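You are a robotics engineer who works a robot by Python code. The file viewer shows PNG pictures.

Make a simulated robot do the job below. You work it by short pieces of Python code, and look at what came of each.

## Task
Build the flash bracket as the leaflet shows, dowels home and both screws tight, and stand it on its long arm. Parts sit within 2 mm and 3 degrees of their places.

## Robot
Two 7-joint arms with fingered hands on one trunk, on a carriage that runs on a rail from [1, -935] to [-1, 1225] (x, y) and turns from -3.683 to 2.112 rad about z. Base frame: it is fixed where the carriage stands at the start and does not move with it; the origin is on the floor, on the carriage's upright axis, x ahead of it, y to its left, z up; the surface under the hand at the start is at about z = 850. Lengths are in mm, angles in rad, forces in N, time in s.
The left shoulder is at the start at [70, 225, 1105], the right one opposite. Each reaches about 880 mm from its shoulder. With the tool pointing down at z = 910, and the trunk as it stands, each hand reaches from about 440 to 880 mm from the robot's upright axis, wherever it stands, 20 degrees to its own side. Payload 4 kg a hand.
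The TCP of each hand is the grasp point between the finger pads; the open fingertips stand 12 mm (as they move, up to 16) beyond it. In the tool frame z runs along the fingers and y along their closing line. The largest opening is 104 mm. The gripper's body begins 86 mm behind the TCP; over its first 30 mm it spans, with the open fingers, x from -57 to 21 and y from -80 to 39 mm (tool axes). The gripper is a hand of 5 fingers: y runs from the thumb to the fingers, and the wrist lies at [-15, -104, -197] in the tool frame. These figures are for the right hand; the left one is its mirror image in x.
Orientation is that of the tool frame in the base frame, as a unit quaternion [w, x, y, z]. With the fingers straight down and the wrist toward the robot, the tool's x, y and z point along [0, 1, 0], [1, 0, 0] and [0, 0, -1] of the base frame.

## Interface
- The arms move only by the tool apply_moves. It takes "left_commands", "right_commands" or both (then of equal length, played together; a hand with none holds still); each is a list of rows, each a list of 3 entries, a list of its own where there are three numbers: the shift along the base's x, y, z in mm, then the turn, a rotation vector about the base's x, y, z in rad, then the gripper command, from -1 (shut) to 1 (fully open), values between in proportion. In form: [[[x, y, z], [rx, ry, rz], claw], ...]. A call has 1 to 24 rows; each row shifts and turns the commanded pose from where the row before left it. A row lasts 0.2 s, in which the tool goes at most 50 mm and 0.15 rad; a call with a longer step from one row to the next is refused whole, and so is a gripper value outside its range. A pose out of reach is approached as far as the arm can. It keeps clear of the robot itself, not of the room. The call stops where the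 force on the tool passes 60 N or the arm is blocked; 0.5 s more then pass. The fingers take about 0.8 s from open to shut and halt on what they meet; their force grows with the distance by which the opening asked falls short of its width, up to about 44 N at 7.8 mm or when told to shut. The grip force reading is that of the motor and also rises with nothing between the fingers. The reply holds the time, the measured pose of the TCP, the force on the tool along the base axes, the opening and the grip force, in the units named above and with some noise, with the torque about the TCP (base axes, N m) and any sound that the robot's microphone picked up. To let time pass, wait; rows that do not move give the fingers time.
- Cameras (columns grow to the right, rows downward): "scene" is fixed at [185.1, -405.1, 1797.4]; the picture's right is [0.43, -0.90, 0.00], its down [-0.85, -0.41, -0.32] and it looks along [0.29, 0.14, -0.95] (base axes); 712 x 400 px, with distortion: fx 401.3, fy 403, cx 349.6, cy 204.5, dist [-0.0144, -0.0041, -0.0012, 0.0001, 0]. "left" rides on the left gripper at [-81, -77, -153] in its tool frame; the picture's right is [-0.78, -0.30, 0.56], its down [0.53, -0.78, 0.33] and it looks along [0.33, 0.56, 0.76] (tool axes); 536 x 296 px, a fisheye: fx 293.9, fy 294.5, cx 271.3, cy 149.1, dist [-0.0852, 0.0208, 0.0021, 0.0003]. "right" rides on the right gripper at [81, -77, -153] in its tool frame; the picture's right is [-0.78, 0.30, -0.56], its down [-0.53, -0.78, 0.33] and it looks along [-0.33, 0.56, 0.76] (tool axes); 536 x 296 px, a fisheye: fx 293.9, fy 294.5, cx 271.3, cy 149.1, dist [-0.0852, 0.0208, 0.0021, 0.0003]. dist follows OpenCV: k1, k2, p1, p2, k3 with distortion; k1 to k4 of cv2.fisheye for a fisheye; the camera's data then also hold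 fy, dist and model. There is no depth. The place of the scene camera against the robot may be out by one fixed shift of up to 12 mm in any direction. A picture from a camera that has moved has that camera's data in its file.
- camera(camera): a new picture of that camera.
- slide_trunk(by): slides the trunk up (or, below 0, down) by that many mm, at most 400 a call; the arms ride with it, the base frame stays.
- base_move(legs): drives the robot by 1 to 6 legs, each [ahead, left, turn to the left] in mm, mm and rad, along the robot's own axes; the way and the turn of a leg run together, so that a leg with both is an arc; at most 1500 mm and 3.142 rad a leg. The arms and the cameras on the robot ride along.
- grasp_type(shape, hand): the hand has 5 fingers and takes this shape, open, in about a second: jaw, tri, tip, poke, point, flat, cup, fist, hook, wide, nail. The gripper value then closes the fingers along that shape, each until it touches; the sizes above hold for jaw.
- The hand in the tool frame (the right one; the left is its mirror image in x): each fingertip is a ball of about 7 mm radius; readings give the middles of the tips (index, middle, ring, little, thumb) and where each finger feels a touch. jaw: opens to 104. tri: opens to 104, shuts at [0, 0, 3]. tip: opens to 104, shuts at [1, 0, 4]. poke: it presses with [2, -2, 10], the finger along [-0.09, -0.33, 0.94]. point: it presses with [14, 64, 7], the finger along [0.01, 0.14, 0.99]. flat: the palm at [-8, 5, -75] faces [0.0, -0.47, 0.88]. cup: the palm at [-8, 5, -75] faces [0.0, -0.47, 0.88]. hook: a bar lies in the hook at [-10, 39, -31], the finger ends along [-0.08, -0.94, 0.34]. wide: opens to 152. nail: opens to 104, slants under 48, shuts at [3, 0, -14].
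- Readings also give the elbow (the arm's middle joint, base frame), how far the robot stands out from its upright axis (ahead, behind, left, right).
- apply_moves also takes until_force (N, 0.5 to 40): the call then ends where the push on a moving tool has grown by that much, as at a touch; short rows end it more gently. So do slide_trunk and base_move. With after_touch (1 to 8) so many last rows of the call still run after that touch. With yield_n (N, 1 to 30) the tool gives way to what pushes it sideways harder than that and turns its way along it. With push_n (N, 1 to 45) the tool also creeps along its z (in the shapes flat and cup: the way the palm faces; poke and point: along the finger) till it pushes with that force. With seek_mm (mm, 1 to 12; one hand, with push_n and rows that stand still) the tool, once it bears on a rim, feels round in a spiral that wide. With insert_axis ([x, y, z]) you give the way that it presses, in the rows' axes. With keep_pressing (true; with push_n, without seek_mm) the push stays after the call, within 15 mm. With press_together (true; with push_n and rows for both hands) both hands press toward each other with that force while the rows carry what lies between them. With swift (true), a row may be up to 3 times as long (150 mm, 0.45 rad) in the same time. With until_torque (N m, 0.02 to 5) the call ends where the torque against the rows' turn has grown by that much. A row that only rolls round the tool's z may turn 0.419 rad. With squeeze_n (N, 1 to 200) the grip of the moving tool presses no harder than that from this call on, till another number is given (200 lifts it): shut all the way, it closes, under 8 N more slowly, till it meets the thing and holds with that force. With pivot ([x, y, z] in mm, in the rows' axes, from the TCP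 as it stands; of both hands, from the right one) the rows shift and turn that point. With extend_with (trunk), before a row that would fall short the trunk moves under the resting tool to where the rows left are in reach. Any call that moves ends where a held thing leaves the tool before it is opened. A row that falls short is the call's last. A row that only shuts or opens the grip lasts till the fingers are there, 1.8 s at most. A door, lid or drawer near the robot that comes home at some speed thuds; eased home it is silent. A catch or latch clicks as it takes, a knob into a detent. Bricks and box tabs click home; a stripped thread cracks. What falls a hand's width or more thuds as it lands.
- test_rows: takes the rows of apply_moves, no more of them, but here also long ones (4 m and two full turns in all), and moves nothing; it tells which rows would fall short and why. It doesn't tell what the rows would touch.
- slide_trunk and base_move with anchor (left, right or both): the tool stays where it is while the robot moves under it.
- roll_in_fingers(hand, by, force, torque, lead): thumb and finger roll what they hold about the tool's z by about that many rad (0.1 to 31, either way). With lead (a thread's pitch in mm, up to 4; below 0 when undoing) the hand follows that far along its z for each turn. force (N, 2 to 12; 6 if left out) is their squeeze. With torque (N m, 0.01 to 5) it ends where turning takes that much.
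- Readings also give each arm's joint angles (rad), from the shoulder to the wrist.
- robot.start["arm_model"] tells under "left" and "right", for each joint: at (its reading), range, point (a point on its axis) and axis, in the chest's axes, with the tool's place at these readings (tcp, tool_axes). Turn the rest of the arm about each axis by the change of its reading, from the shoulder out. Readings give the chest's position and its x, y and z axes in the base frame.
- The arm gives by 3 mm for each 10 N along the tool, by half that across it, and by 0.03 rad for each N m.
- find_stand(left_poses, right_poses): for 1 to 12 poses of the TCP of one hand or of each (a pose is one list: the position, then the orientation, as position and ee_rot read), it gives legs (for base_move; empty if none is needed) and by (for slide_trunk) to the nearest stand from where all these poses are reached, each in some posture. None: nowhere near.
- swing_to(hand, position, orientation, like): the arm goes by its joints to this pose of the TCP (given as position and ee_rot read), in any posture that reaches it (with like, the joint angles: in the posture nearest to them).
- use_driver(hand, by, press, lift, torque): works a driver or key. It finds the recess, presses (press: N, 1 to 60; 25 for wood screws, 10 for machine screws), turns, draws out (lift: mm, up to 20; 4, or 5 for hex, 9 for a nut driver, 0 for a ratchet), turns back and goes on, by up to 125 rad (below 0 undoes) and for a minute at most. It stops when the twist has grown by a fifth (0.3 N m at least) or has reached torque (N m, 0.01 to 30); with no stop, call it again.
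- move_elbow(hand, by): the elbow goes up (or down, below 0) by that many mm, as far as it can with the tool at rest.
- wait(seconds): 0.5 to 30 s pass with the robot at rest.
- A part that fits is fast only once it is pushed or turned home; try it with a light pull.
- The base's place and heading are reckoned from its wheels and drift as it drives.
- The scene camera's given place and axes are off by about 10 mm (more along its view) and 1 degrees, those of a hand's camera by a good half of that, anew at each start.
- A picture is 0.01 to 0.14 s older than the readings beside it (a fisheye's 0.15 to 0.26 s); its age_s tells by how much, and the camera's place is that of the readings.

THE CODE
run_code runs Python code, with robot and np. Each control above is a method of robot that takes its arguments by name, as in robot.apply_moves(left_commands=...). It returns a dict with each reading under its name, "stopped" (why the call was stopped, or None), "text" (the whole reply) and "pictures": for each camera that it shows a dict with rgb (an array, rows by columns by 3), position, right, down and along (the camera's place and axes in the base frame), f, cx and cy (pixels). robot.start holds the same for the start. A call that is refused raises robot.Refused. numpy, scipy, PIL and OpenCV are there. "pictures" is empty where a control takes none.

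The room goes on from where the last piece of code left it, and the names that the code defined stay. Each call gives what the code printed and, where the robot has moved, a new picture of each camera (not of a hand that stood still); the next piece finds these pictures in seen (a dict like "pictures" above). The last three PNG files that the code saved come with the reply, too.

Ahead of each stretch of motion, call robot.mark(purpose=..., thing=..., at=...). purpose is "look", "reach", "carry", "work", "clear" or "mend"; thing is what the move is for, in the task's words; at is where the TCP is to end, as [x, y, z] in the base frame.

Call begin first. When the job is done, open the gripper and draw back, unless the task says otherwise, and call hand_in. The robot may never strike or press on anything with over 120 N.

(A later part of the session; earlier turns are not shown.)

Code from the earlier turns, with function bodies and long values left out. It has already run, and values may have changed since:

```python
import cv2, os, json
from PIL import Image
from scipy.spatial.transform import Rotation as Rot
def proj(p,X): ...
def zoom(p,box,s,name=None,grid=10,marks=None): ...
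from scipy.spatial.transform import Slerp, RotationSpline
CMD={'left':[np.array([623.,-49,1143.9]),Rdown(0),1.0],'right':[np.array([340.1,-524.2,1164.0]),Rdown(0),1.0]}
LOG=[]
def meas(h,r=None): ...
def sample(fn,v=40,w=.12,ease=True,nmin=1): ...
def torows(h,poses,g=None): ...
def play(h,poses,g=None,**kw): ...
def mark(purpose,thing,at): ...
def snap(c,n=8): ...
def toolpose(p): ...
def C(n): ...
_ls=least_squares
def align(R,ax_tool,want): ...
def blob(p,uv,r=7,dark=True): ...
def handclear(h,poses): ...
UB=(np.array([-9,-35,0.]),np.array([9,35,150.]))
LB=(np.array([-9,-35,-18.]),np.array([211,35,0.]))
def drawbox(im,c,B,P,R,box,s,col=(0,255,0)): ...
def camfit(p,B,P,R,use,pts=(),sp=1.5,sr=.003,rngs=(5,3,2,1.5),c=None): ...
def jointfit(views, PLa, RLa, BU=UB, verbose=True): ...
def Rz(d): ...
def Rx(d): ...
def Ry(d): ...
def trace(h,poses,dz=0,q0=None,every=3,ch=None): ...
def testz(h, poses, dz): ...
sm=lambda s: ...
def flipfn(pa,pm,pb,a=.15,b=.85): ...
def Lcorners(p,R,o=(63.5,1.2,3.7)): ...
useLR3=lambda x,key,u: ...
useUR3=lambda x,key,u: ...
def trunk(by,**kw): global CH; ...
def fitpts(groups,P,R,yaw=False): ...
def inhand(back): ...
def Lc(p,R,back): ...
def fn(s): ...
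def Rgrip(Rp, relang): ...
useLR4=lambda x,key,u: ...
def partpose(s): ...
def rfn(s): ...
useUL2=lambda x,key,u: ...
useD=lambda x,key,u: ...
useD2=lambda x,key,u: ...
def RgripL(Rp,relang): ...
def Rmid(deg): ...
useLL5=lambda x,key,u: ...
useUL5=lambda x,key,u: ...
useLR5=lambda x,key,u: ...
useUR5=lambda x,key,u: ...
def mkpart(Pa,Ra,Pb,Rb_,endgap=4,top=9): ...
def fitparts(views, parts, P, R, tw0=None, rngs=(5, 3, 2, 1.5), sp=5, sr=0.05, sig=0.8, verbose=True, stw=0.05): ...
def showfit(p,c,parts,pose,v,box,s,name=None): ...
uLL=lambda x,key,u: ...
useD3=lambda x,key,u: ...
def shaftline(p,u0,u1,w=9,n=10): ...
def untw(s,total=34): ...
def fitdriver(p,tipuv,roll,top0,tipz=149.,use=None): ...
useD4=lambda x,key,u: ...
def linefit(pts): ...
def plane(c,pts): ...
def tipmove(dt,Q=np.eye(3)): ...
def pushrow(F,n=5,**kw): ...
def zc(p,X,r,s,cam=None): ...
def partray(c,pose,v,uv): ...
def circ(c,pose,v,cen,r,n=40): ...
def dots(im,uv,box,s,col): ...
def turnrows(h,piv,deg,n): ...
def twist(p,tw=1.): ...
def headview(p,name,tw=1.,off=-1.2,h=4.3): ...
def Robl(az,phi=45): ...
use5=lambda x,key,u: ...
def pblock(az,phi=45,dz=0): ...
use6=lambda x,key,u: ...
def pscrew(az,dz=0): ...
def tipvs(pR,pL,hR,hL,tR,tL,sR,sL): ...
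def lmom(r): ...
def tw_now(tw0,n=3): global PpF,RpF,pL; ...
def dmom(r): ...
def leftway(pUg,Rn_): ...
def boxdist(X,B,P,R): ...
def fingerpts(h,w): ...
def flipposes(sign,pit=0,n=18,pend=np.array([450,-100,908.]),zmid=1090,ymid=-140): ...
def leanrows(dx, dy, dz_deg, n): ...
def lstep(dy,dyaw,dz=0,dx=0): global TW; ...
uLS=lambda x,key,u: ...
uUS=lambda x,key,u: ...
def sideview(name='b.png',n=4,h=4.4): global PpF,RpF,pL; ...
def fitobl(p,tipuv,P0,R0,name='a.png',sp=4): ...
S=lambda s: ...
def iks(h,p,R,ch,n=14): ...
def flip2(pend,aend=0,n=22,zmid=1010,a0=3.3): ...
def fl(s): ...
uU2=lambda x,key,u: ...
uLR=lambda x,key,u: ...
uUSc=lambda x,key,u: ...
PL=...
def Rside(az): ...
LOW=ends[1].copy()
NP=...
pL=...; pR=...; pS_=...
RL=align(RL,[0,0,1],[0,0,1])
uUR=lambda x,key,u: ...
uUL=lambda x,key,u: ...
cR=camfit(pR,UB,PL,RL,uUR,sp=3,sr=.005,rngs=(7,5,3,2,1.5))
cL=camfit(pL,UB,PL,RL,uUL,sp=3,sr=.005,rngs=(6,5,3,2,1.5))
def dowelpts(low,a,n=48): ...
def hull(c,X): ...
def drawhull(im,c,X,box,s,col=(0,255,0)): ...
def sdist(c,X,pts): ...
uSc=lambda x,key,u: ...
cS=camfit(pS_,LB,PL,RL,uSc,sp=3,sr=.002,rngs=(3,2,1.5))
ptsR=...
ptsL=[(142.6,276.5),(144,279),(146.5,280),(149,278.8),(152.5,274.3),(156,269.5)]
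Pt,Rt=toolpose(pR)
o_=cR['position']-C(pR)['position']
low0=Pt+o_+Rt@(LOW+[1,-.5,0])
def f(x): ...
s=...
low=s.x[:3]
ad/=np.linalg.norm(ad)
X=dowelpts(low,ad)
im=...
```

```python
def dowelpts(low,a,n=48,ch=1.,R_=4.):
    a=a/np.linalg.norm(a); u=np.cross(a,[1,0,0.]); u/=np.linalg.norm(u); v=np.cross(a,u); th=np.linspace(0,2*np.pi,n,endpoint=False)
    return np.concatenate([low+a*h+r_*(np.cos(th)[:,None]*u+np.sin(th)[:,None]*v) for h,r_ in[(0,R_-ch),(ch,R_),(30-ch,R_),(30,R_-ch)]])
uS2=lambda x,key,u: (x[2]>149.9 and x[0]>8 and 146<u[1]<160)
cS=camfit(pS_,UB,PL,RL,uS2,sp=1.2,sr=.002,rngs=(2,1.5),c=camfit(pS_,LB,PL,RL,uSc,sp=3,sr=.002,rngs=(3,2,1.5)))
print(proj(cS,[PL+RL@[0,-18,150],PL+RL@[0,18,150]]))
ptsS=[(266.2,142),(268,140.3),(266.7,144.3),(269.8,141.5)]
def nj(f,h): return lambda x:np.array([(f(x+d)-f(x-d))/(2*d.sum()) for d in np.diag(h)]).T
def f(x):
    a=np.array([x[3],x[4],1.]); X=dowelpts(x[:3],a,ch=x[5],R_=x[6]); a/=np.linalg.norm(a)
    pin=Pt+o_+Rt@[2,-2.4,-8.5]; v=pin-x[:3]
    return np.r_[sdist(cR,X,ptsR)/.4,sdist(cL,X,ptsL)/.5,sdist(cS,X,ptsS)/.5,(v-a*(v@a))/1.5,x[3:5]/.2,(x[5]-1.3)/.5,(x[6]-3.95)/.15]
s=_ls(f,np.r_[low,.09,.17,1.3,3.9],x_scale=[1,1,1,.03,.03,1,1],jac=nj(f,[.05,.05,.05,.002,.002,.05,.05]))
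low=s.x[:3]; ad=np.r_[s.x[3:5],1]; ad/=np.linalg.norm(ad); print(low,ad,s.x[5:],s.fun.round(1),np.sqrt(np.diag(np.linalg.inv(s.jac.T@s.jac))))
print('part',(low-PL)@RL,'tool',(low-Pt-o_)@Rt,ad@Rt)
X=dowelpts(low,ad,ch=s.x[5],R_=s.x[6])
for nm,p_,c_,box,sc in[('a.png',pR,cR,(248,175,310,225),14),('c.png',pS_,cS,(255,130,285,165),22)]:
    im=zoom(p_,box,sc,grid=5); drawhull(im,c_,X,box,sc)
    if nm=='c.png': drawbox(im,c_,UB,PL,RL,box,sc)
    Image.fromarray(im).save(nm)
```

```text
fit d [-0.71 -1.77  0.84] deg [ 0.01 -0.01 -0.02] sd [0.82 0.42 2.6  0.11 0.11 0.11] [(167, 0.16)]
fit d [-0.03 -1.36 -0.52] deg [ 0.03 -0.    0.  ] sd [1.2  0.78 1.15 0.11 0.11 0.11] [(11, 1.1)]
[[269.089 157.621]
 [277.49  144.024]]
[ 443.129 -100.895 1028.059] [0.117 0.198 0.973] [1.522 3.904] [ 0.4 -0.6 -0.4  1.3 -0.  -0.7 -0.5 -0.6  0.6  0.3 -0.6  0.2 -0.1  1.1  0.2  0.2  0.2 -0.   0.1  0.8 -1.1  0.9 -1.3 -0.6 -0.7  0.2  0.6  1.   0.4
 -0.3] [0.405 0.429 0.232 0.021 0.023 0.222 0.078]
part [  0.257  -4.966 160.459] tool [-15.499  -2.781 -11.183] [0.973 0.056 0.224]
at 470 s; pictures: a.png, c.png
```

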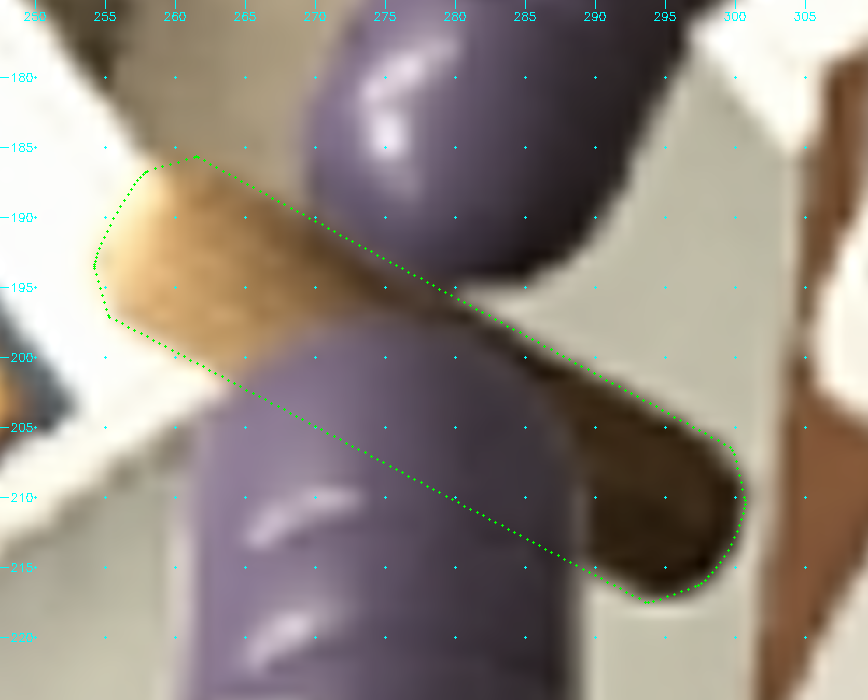

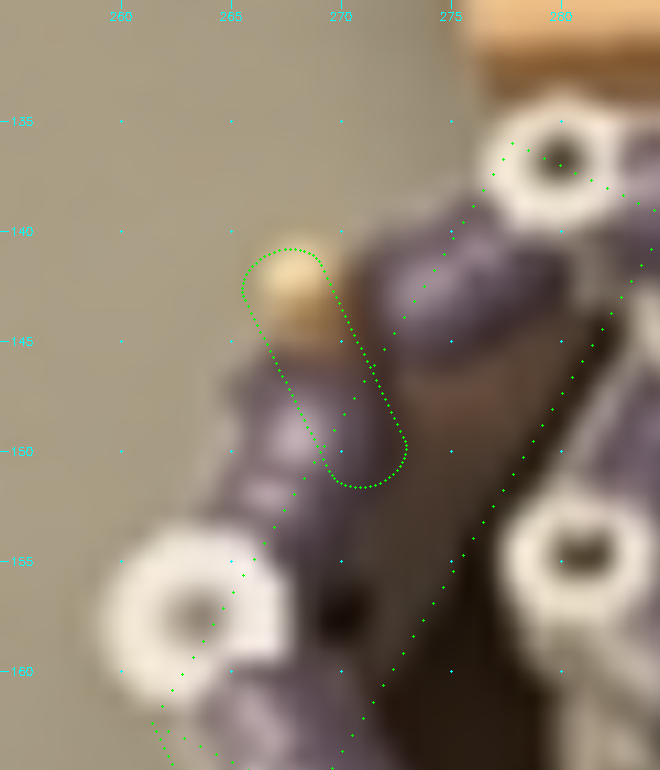

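```python
LOW=np.array([-15.6,-2.6,-10.9]); DAX=np.array([.98,.045,.195]); DAX/=np.linalg.norm(DAX)
loww=Pt+o_+Rt@LOW; Q=align(np.eye(3),Rt@DAX,[0,0,1])
p0,R0=CMD['right'][:2]
tgt=PL+RL@[0,-18,153.5]
R1=Q@R0; p1=p0+R0@LOW+(tgt-loww)-R1@LOW
def fn(s):
    Rs=Slerp([0,1],Rot.from_matrix([R0,R1]))(s).as_matrix(); l=p0+R0@LOW+(tgt-loww)*np.array([s,s,s**2]); return l-Rs@LOW,Rs
poses=sample(fn,v=5,w=.05)
lf=CMD['left'][0]+[3,0,4]+fingerpts('left',8)[:,:3]@CMD['left'][1].T
X=p1+NP[:,:3]@R1.T
print(p1,handclear('right',poses),(boxdist(X,UB,PL,RL)-NP[:,3]).round(0),(np.linalg.norm(X[:,None]-lf[None],axis=2)-NP[:,3:]-fingerpts('left',8)[:,3]).min())
t=robot.test_rows(right_commands=torows('right',poses))['text']; print(t)
if t.startswith('every') and handclear('right',poses)>15:
    r=play('right',poses+[poses[-1]])
    pR=snap('right',6); pL=snap('left',6); pS_=snap('scene',8)
    zoom(pR,(245,155,355,265),9,'a.png',grid=10); zoom(pL,(110,215,230,296),8,'b.png',grid=10); zoom(pS_,(250,125,310,185),16,'c.png',grid=10)
```

```text
[ 438.674  -92.796 1038.93 ] 23 [15. 13. 26. 30. 32. 16. 17. 21. 33. 36. 20. 10. -0.] 26.998264301755306
every row is in reach
right fingertips at the last pose, as now bent (base frame): [[440.0, -111.0, 1040.0], [421.0, -146.0, 1017.0], [419.0, -150.0, 1000.0], [418.0, -152.0, 987.0], [423.0, -107.0, 1037.0]]
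t 472.1 stopped: None ["right joints allow a turn about the tool's z of: [1.92, -5.411]"]
  right [ 436.8  -94.4 1037.9] d [-1.9 -1.6 -1. ] drot [0.1  0.32 0.14] F [-0.1, 0.4, 0.4] T [0.0, 0.0, 0.03] w 2.1 gf 5.0
    q [-0.161, 0.25, -0.576, 2.068, 0.531, -0.044, 1.246] elb [32.2, -440.1, 927.6] {'right_fingertips': [[5.3, 6.9, -14.5], [-9.7, -3.1, -56.9], [-25.0, -5.2, -64.7], [-36.7, -6.3, -68.7], [3.6, -11.1, -14.9]], 'right_touch': [[0.7, 0.8, -9.6], None, None, None, [1.8, -6.0, -10.7]]}
at 472 s; pictures: scene, right, a.png, b.png, c.png
```

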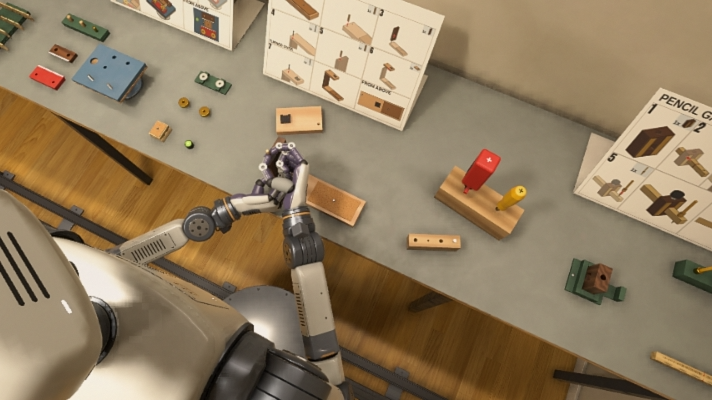

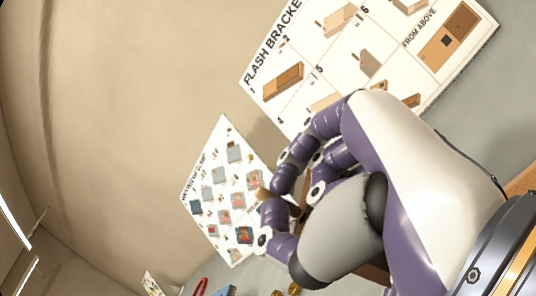

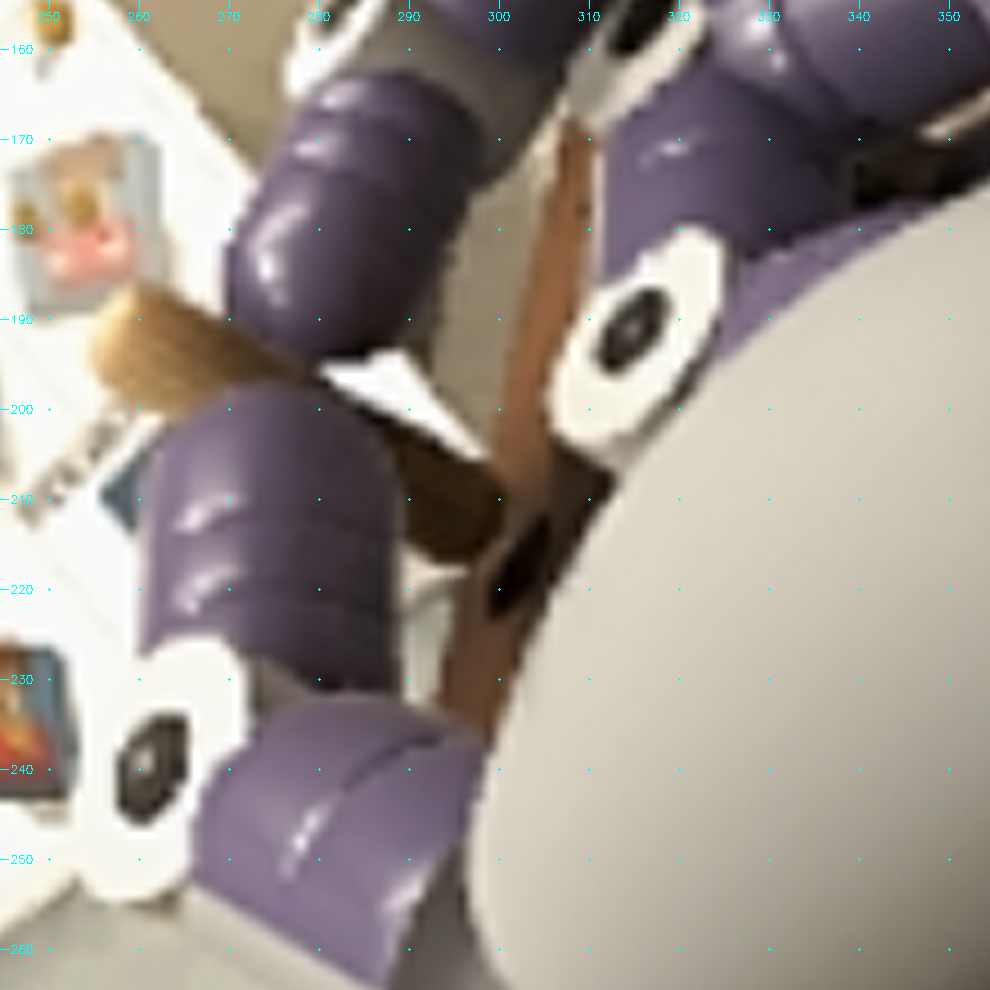

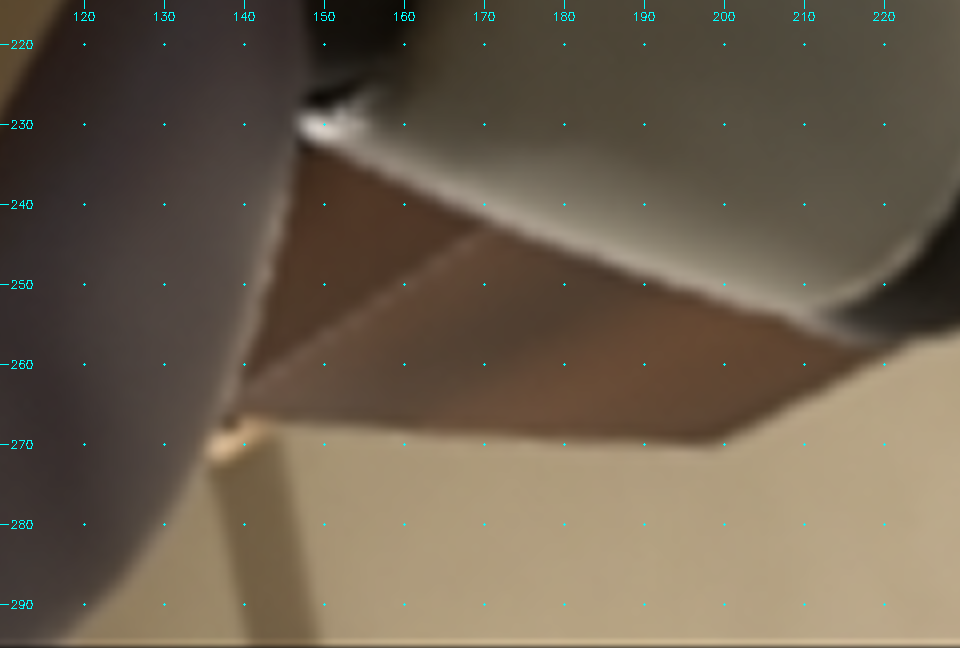

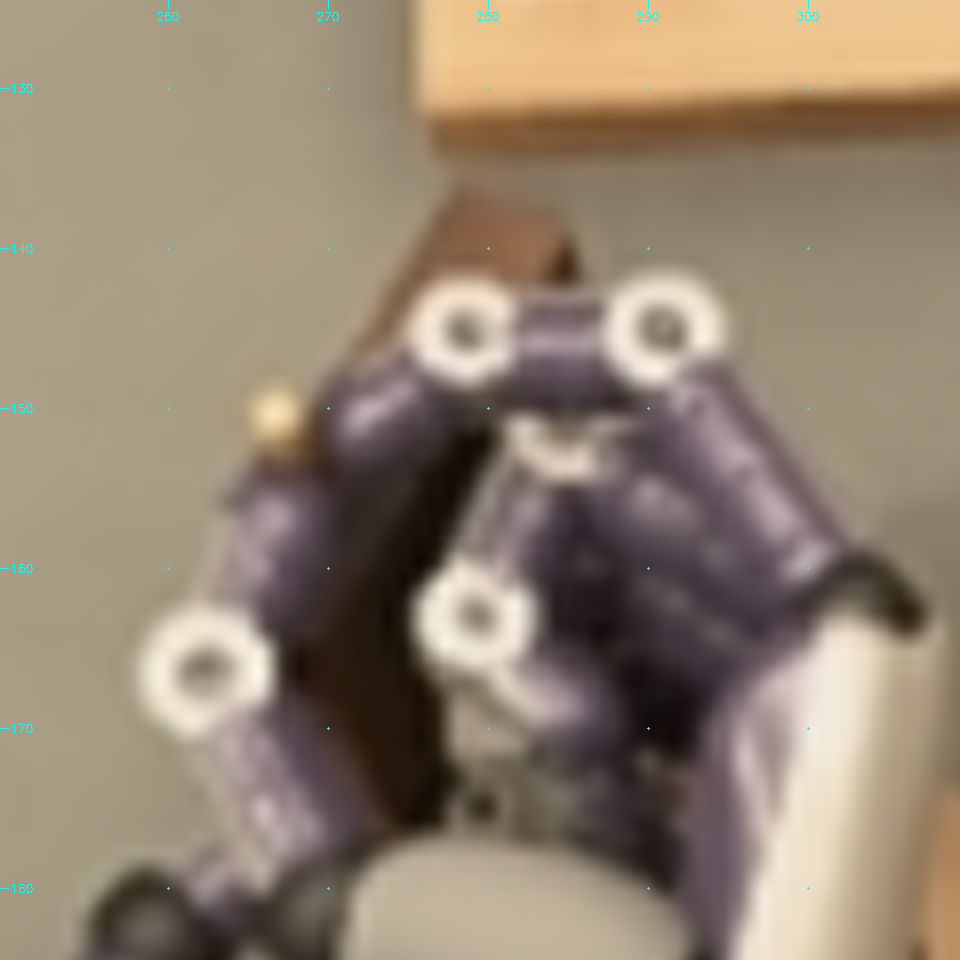

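```python
Hd=PL+RL@[0,-18,150]
uUR=lambda x,key,u: (x[2]>149.9 and x[0]<0 and (171<u[1]<203 or 220<u[1]<231)) or (u[0]>345 and u[0]<384 and u[1]>262 and x[1]<0)
hb=blob(pR,(302.3,217.7),7); print(hb)
c0=C(pR); c0=dict(c0); c0['position']=c0['position']+o_
cR=camfit(pR,UB,PL,RL,uUR,pts=[((0,-18,150),np.array([302.3,217.7]),.4)],sp=3,sr=.005,rngs=(3,2,1.5),c=c0); cL=camfit(pL,UB,PL,RL,uUL,sp=3,sr=.005,rngs=(6,5,3,2,1.5))
uS2=lambda x,key,u: (x[2]>149.9 and u[1]<141) or (x[2]>149.9 and x[0]<-8 and u[1]<146)
cS=camfit(pS_,UB,PL,RL,uS2,sp=1.5,sr=.002,rngs=(2,1.5),c=cS)
Pt,Rt=toolpose(pR); o_=cR['position']-C(pR)['position']; print(o_)
ptsR=[(254.7,193),(256,189),(259,186.3),(266,188.3),(256.3,197.5),(262,200.7),(286,198.8),(292,202),(298,205.8),(300.6,210.5),(295,217.3),(290.5,215.9)]
ptsL=[(137.5,272.7),(140.3,271.2),(143.3,268.7)]
ptsS=[(264.6,150.3),(266.6,148.4),(268.5,150),(265.3,152.3)]
def f(x):
    a=np.array([x[3],x[4],1.]); X=dowelpts(x[:3],a,ch=1.5,R_=3.9); a/=np.linalg.norm(a)
    return np.r_[sdist(cR,X,ptsR)/.4,sdist(cL,X,ptsL)/.5,sdist(cS,X,ptsS)/.4,((x[:3]-Pt-o_)@Rt-LOW)/1.2,(a@Rt-DAX)/.05]
s=_ls(f,np.r_[Pt+o_+Rt@LOW,0,0],x_scale=[1,1,1,.03,.03],jac=nj(f,[.05,.05,.05,.002,.002]))
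low=s.x[:3]; ad=np.r_[s.x[3:5],1]; ad/=np.linalg.norm(ad); print(low,ad,s.fun.round(1),np.sqrt(np.diag(np.linalg.inv(s.jac.T@s.jac))))
print('low-hole',low-Hd,'tool',(low-Pt-o_)@Rt,ad@Rt)
X=dowelpts(low,ad,ch=1.5,R_=3.9)
for nm,p_,c_,box,sc in[('a.png',pR,cR,(248,165,330,240),11),('b.png',pL,cL,(125,250,170,285),18),('c.png',pS_,cS,(255,130,290,170),20)]:
    im=zoom(p_,box,sc,grid=5); drawhull(im,c_,X,box,sc); drawbox(im,c_,UB,PL,RL,box,sc)
    Image.fromarray(im).save(nm)
```

```text
[301.922 217.089]
fit d [-0.92  1.71  1.05] deg [-0.   -0.18  0.02] sd [1.14 1.79 0.77 0.25 0.21 0.27] [(48, 0.1)]
fit d [-0.73 -3.02 -1.07] deg [-0.04  0.04  0.01] sd [1.24 0.7  1.63 0.19 0.26 0.22] [(70, 0.07)]
fit d [ 0.65 -0.05  0.23] deg [ 0.    0.01 -0.  ] sd [0.95 0.78 1.35 0.11 0.11 0.11] [(14, 0.09)]
[-1.142  0.534  1.433]
[ 431.876 -100.644 1020.827] [0.021 0.024 0.999] [ 0.7 -0.7 -0.5  0.2  0.3 -0.  -0.6 -0.7  0.5 -0.1 -0.5 -0.2  0.2 -0.6  0.1 -0.9  0.4  1.  -1.2 -0.4  0.   0.2 -0.1  0.3  0.6] [0.401 0.45  0.155 0.018 0.02 ]
low-hole [ 1.77  -0.337  3.227] tool [-16.072  -2.575 -10.668] [0.973 0.058 0.224]
at 472 s; pictures: a.png, b.png, c.png
```

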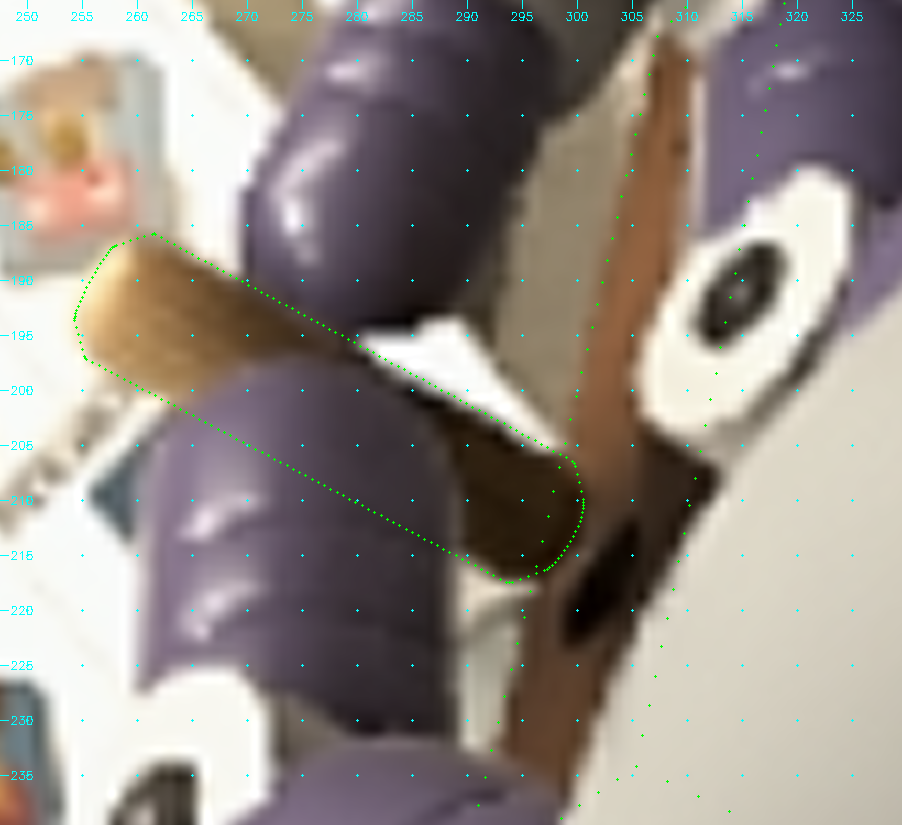

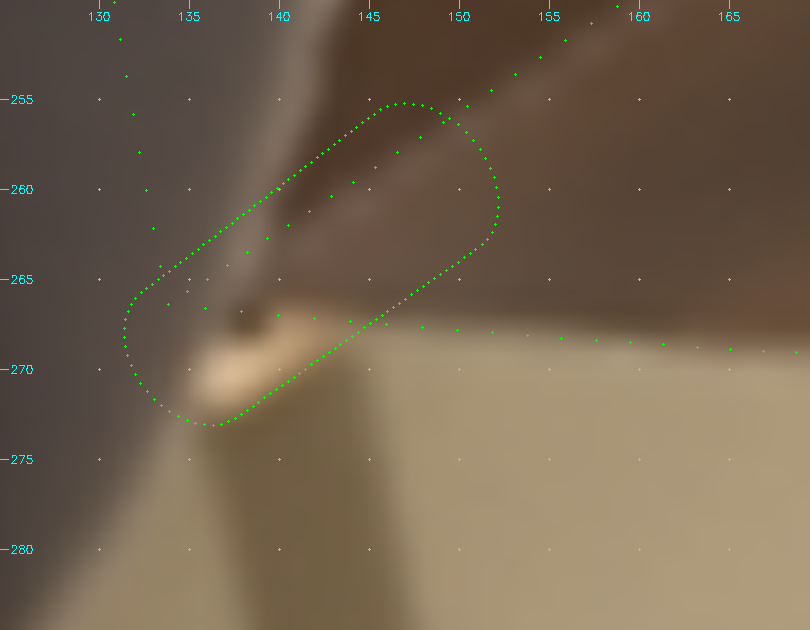

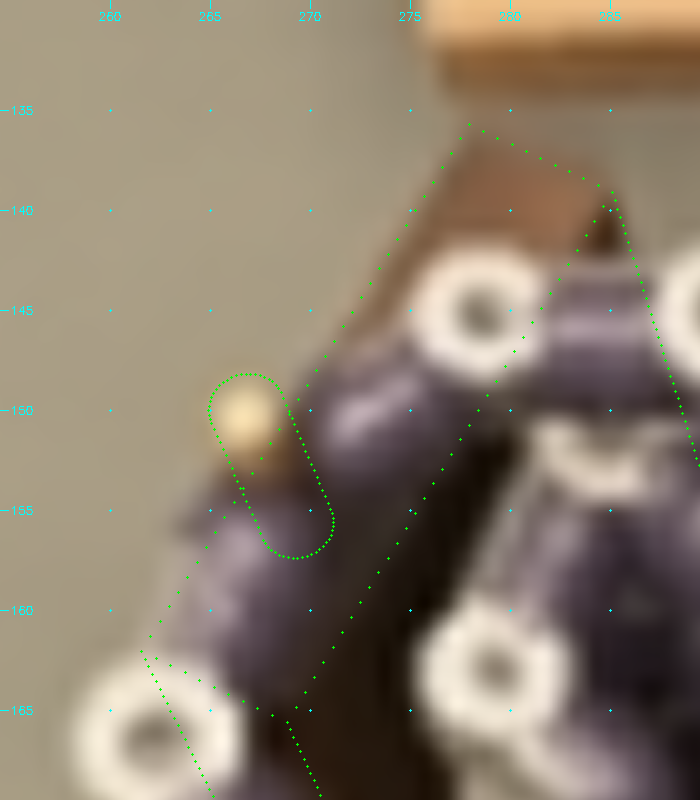

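```python
p0,R0=CMD['right'][:2]
poses=[(p0+d,R0) for d in np.array([[-1,.2,-.3],[-1.7,.3,-1],[-1.7,.3,-2]]+[[-1.7,.3,-z] for z in np.arange(3,12.1,1)])]
r=play('right',poses,until_force=2.5)
pR=snap('right',6); pL=snap('left',6); pS_=snap('scene',8)
zoom(pR,(248,165,330,240),11,'a.png',grid=5); zoom(pS_,(255,130,290,170),20,'c.png',grid=5);
```

```text
t 474.1 stopped: stopped in row 8 (right hand): the force on the tool changed by as much as was asked; the commanded pose now lies on the row's line, as far along as the tool got ["right joints allow a turn about the tool's z of: [1.745, -6.283]", "stopped in row 8 (right hand): the force on the tool changed by as much as was asked; the commanded pose now lies on the row's line, as far along as the tool got"]
  right [ 434.6  -94.1 1033.2] d [-2.4 -1.6  6.3] drot [0.22 0.3  0.13] F [0.5, 0.1, 0.3] T [-0.01, -0.01, 0.01] w 1.8 gf 5.2
    q [-0.164, 0.255, -0.583, 2.061, 0.532, -0.03, 1.244] elb [33.0, -442.1, 928.5] {'right_fingertips': [[3.9, 7.1, -13.8], [-9.7, -3.1, -56.9], [-25.0, -5.2, -64.7], [-36.7, -6.3, -68.7], [3.1, -10.6, -14.1]], 'right_touch': [[0.3, 1.2, -9.2], None, None, None, [1.7, -6.2, -9.3]]}
at 474 s; pictures: scene, right, a.png, c.png
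```

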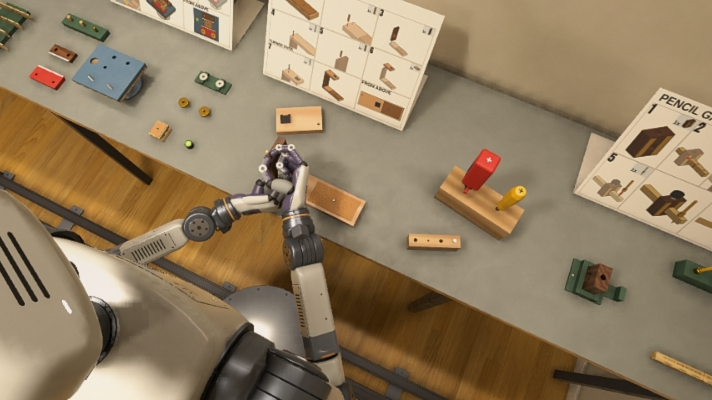

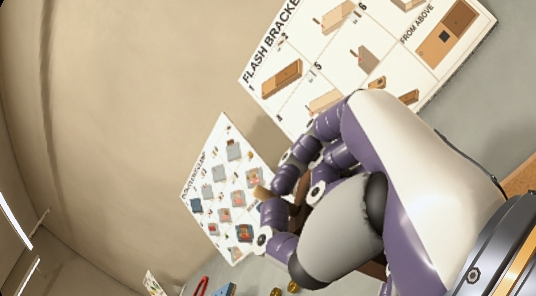

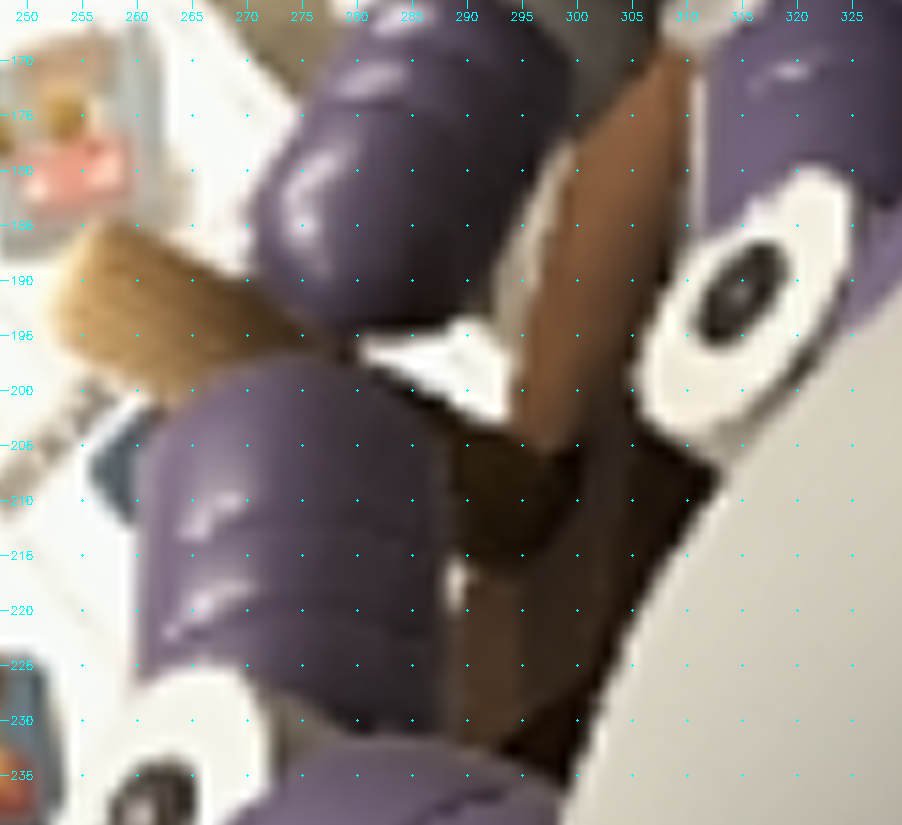

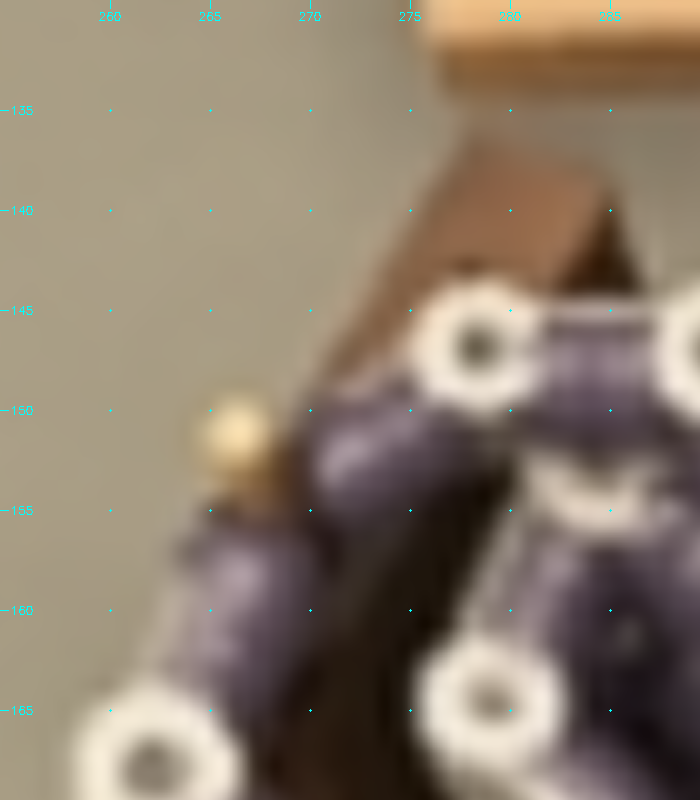

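```python
pm,Rm=meas('right'); CMD['right'][0][2]=pm[2]+1.0; print(CMD['right'][0])
pR=snap('right',24)
def gam(p,g=.5): q=dict(p); q['rgb']=(255*(p['rgb']/255.)**g).astype(np.uint8); return q
zoom(gam(pR,.45),(280,192,312,228),26,'a.png',grid=5)
zoom(pL,(125,250,170,285),18,'b.png',grid=5)
zoom(pR,(245,175,285,210),22,'c.png',grid=5);
```

```text
[ 436.974  -92.496 1034.2  ]
at 474 s; pictures: a.png, b.png, c.png
```

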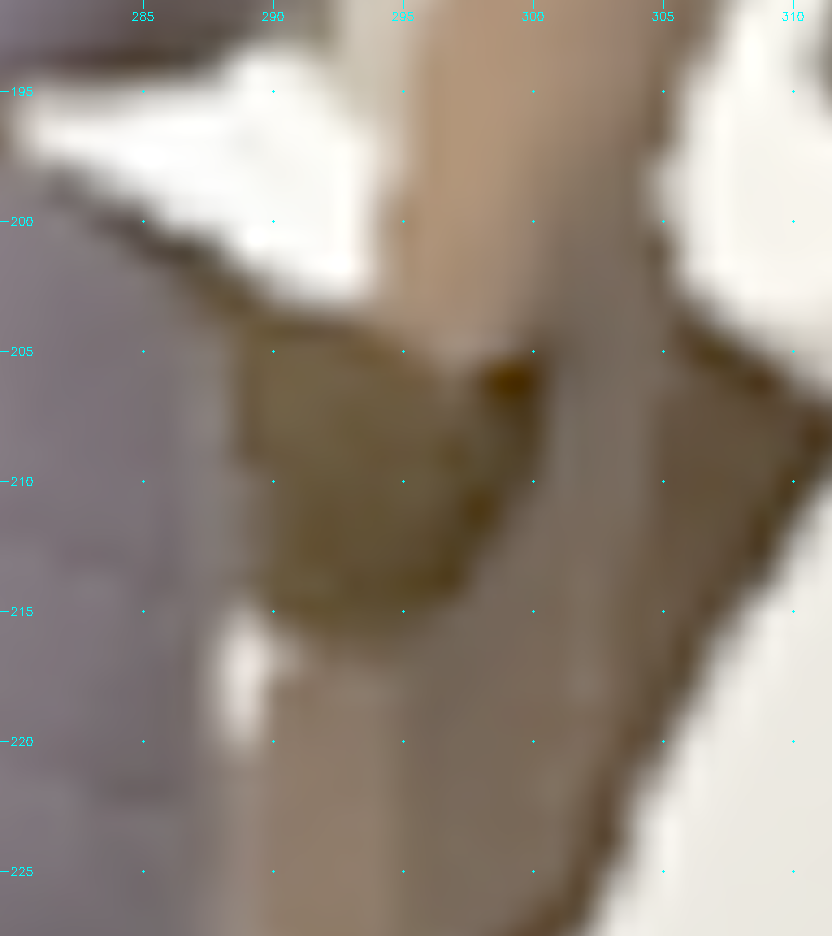

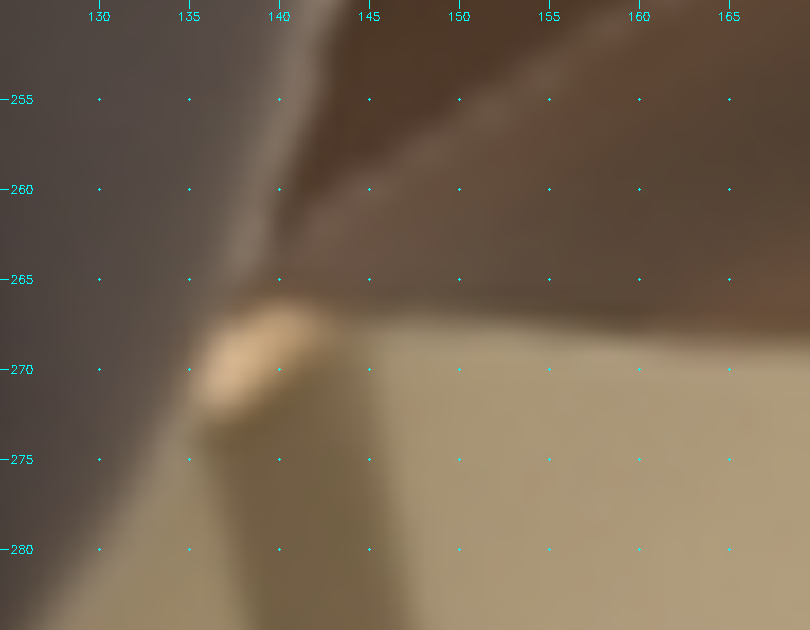

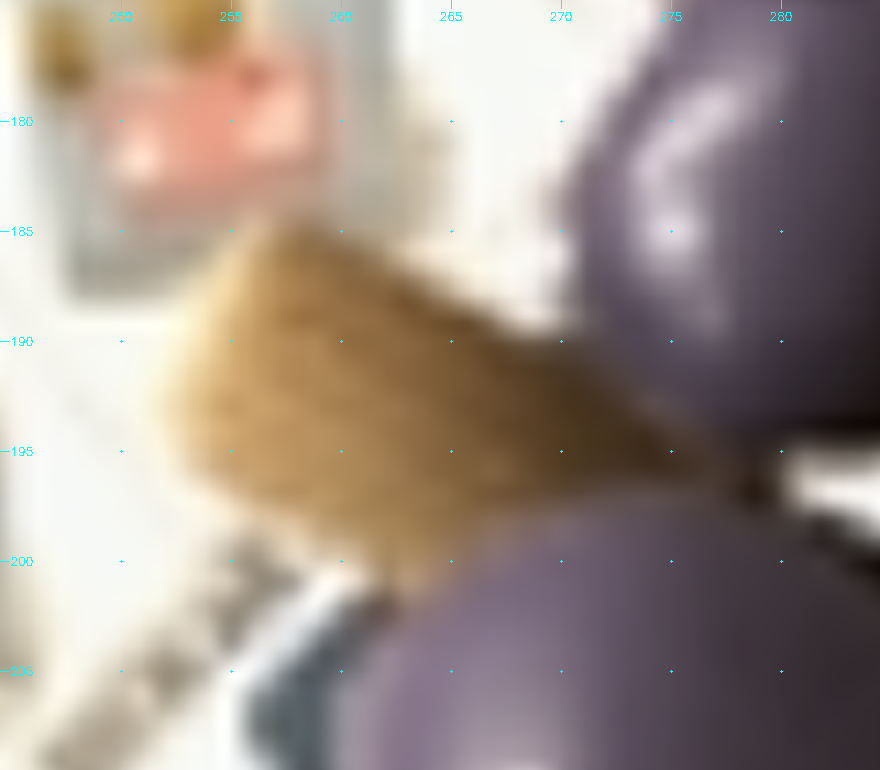

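```python
uUR=lambda x,key,u: (x[2]>149.9 and x[0]<0 and (183<u[1]<201 or 220<u[1]<229)) or (x[2]>149.9 and x[0]>0 and 208<u[1]<226) or (u[0]>345 and u[0]<384 and u[1]>255 and x[1]<0)
c0=dict(C(pR)); c0['position']=c0['position']+o_
gR=gam(pR,.6)
cR=camfit(gR,UB,PL,RL,uUR,sp=2,sr=.005,rngs=(4,3,2,1.5),c=c0); cL=camfit(pL,UB,PL,RL,uUL,sp=3,sr=.005,rngs=(6,5,3,2,1.5))
cS=camfit(pS_,UB,PL,RL,uS2,sp=1.5,sr=.002,rngs=(2,1.5),c=cS)
Pt,Rt=toolpose(pR); o_=cR['position']-C(pR)['position']; print(o_,Pt+o_,'hole px',proj(cR,Hd))
ptsR=[(251.8,193),(253.3,188),(257,184.2),(264,186.7),(253.3,196.2),(259,199.6),(284,198.7),(290,202.3),(295,205),(296.6,215),(293,216.5),(289.7,215.2)]
ptsL=[(136.8,272.7),(139.8,270.9),(142.6,268.5)]
ptsS=[(264.3,151.3),(266.3,149.3),(268.3,151),(265.0,153.5)]
def f(x):
    a=np.array([x[3],x[4],1.]); X=dowelpts(x[:3],a,ch=1.5,R_=3.9); a/=np.linalg.norm(a)
    return np.r_[sdist(cR,X,ptsR)/.4,sdist(cL,X,ptsL)/.5,sdist(cS,X,ptsS)/.4,((x[:3]-Pt-o_)@Rt-LOW-[1.5,0,0])/2,(a@Rt-DAX)/.08]
s=_ls(f,np.r_[Pt+o_+Rt@LOW,0,0],x_scale=[1,1,1,.03,.03],jac=nj(f,[.05,.05,.05,.002,.002]))
low=s.x[:3]; ad=np.r_[s.x[3:5],1]; ad/=np.linalg.norm(ad); print(low,ad,s.fun.round(1),np.sqrt(np.diag(np.linalg.inv(s.jac.T@s.jac))))
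print('low-hole',low-Hd,'tool',(low-Pt-o_)@Rt,ad@Rt)
X=dowelpts(low,ad,ch=1.5,R_=3.9); th=np.linspace(0,6.283,40); HX=Hd+4*np.c_[np.cos(th),np.sin(th),0*th]
for nm,p_,c_,box,sc in[('a.png',gam(pR,.45),cR,(275,185,315,232),20),('b.png',gR,cR,(245,160,400,296),6),('c.png',pS_,cS,(255,130,290,170),20)]:
    im=zoom(p_,box,sc,grid=10); drawhull(im,c_,X,box,sc); drawbox(im,c_,UB,PL,RL,box,sc); drawhull(im,c_,HX,box,sc,(255,0,255))
    Image.fromarray(im).save(nm)
```

```text
fit d [ 2.   -0.89  1.16] deg [ 0.05 -0.08  0.01] sd [1.05 1.42 0.66 0.27 0.26 0.27] [(40, 0.16)]
fit d [-0.87 -3.06 -1.19] deg [-0.01  0.01  0.05] sd [1.17 0.68 1.57 0.18 0.26 0.22] [(68, 0.06)]
fit d [ 0.31 -0.21  0.03] deg [0. 0. 0.] sd [0.97 0.72 1.35 0.11 0.11 0.11] [(19, 0.08)]
[-2.89   1.649  0.568] [ 432.266  -93.106 1034.096] hole px [[297.507 209.877]]
[ 428.027  -99.825 1017.983] [0.066 0.051 0.997] [-0.4 -0.9 -1.7 -0.9 -0.7 -1.2  0.5  0.9  0.6 -2.2 -0.4  2.2  0.6 -0.6 -0.6  0.4 -0.5 -0.8  0.2 -0.1 -0.2  0.2 -0.2  0.6  0.8] [0.5   0.578 0.188 0.023 0.026]
low-hole [-2.079  0.482  0.383] tool [-14.217  -3.043 -10.553] [0.962 0.094 0.258]
at 474 s; pictures: a.png, b.png, c.png
```

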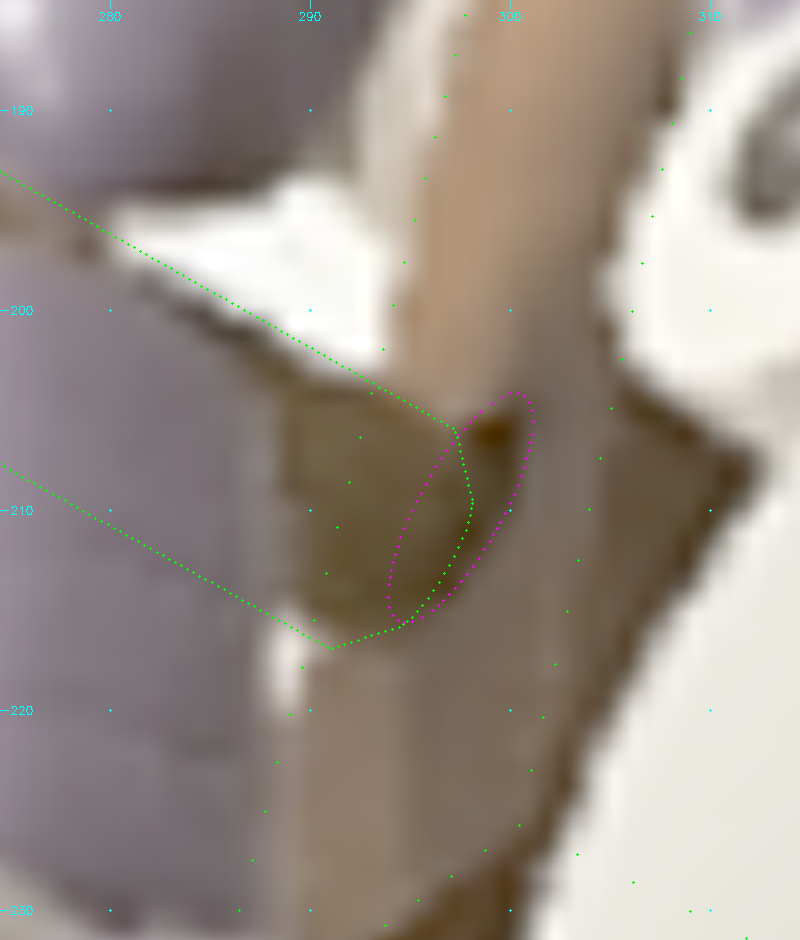

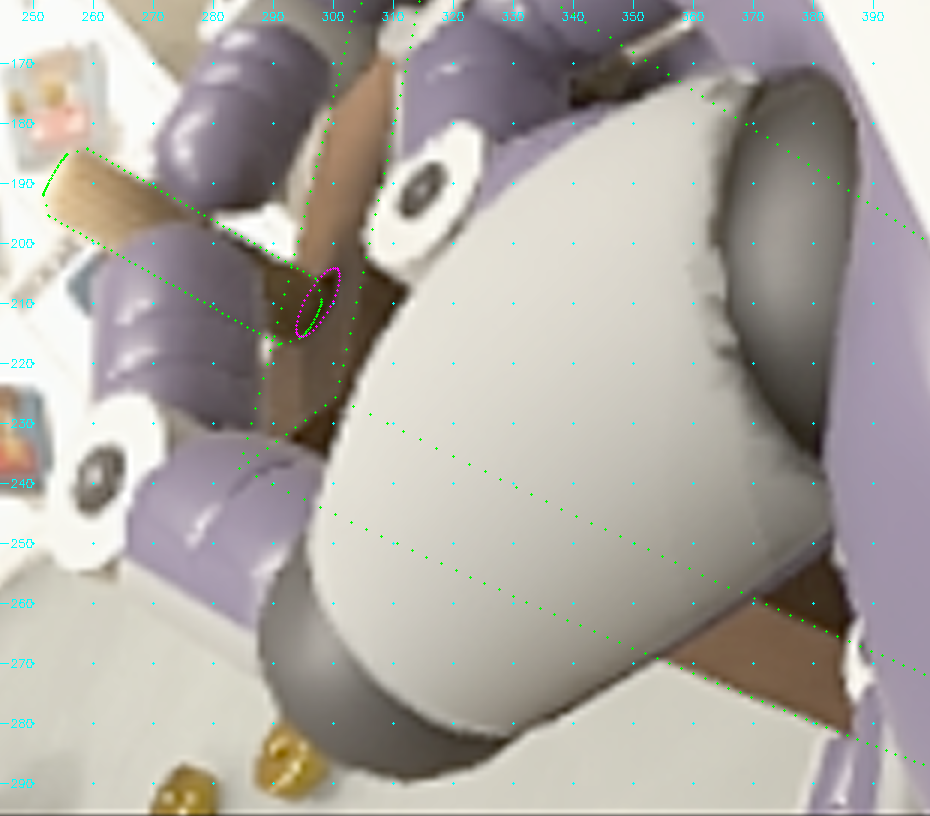

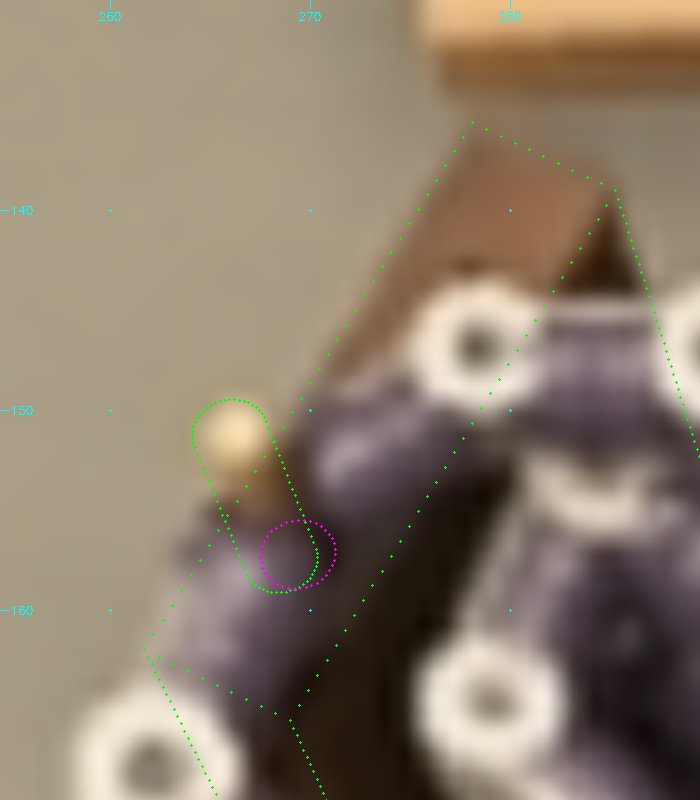

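```python
LOW=(low-Pt-o_)@Rt; DAX=ad@Rt
mark('mend','dowel',Hd+[6,8,12])
p0,R0=CMD['right'][:2]; Q=align(np.eye(3),[.045,.035,1],[0,0,1]); R1=Q@R0
l0=p0+R0@LOW
poses=[(l0+[0,0,1.2]-R0@LOW,R0),(l0+[1.7,-.45,1.3]-R1@LOW,R1)]; poses+=[poses[-1]]
r=play('right',poses)
pR=snap('right',16); pL=snap('left',6); pS_=snap('scene',8)
zoom(gam(pR,.45),(275,185,315,232),20,'a.png',grid=5)
zoom(pL,(125,250,170,285),18,'b.png',grid=5);zoom(pS_,(255,130,290,170),20,'c.png',grid=5);
```

```text
t 475.1 stopped: None ["right joints allow a turn about the tool's z of: [2.618, -6.283]"]
  right [ 436.4  -96.4 1035.9] d [-1.5 -2.9  0. ] drot [0.09 0.41 0.22] F [0.6, -0.2, 0.3] T [0.03, 0.02, 0.0] w 1.8 gf 5.0
    q [-0.134, 0.283, -0.618, 2.026, 0.545, 0.063, 1.253] elb [39.4, -449.1, 927.7] {'right_fingertips': [[3.9, 7.1, -13.8], [-9.7, -3.1, -56.9], [-25.0, -5.2, -64.7], [-36.7, -6.3, -68.7], [3.1, -10.6, -14.1]], 'right_touch': [[0.1, 0.7, -8.3], None, None, None, [1.0, -6.3, -8.4]]}
at 475 s; pictures: scene, a.png, b.png, c.png
```

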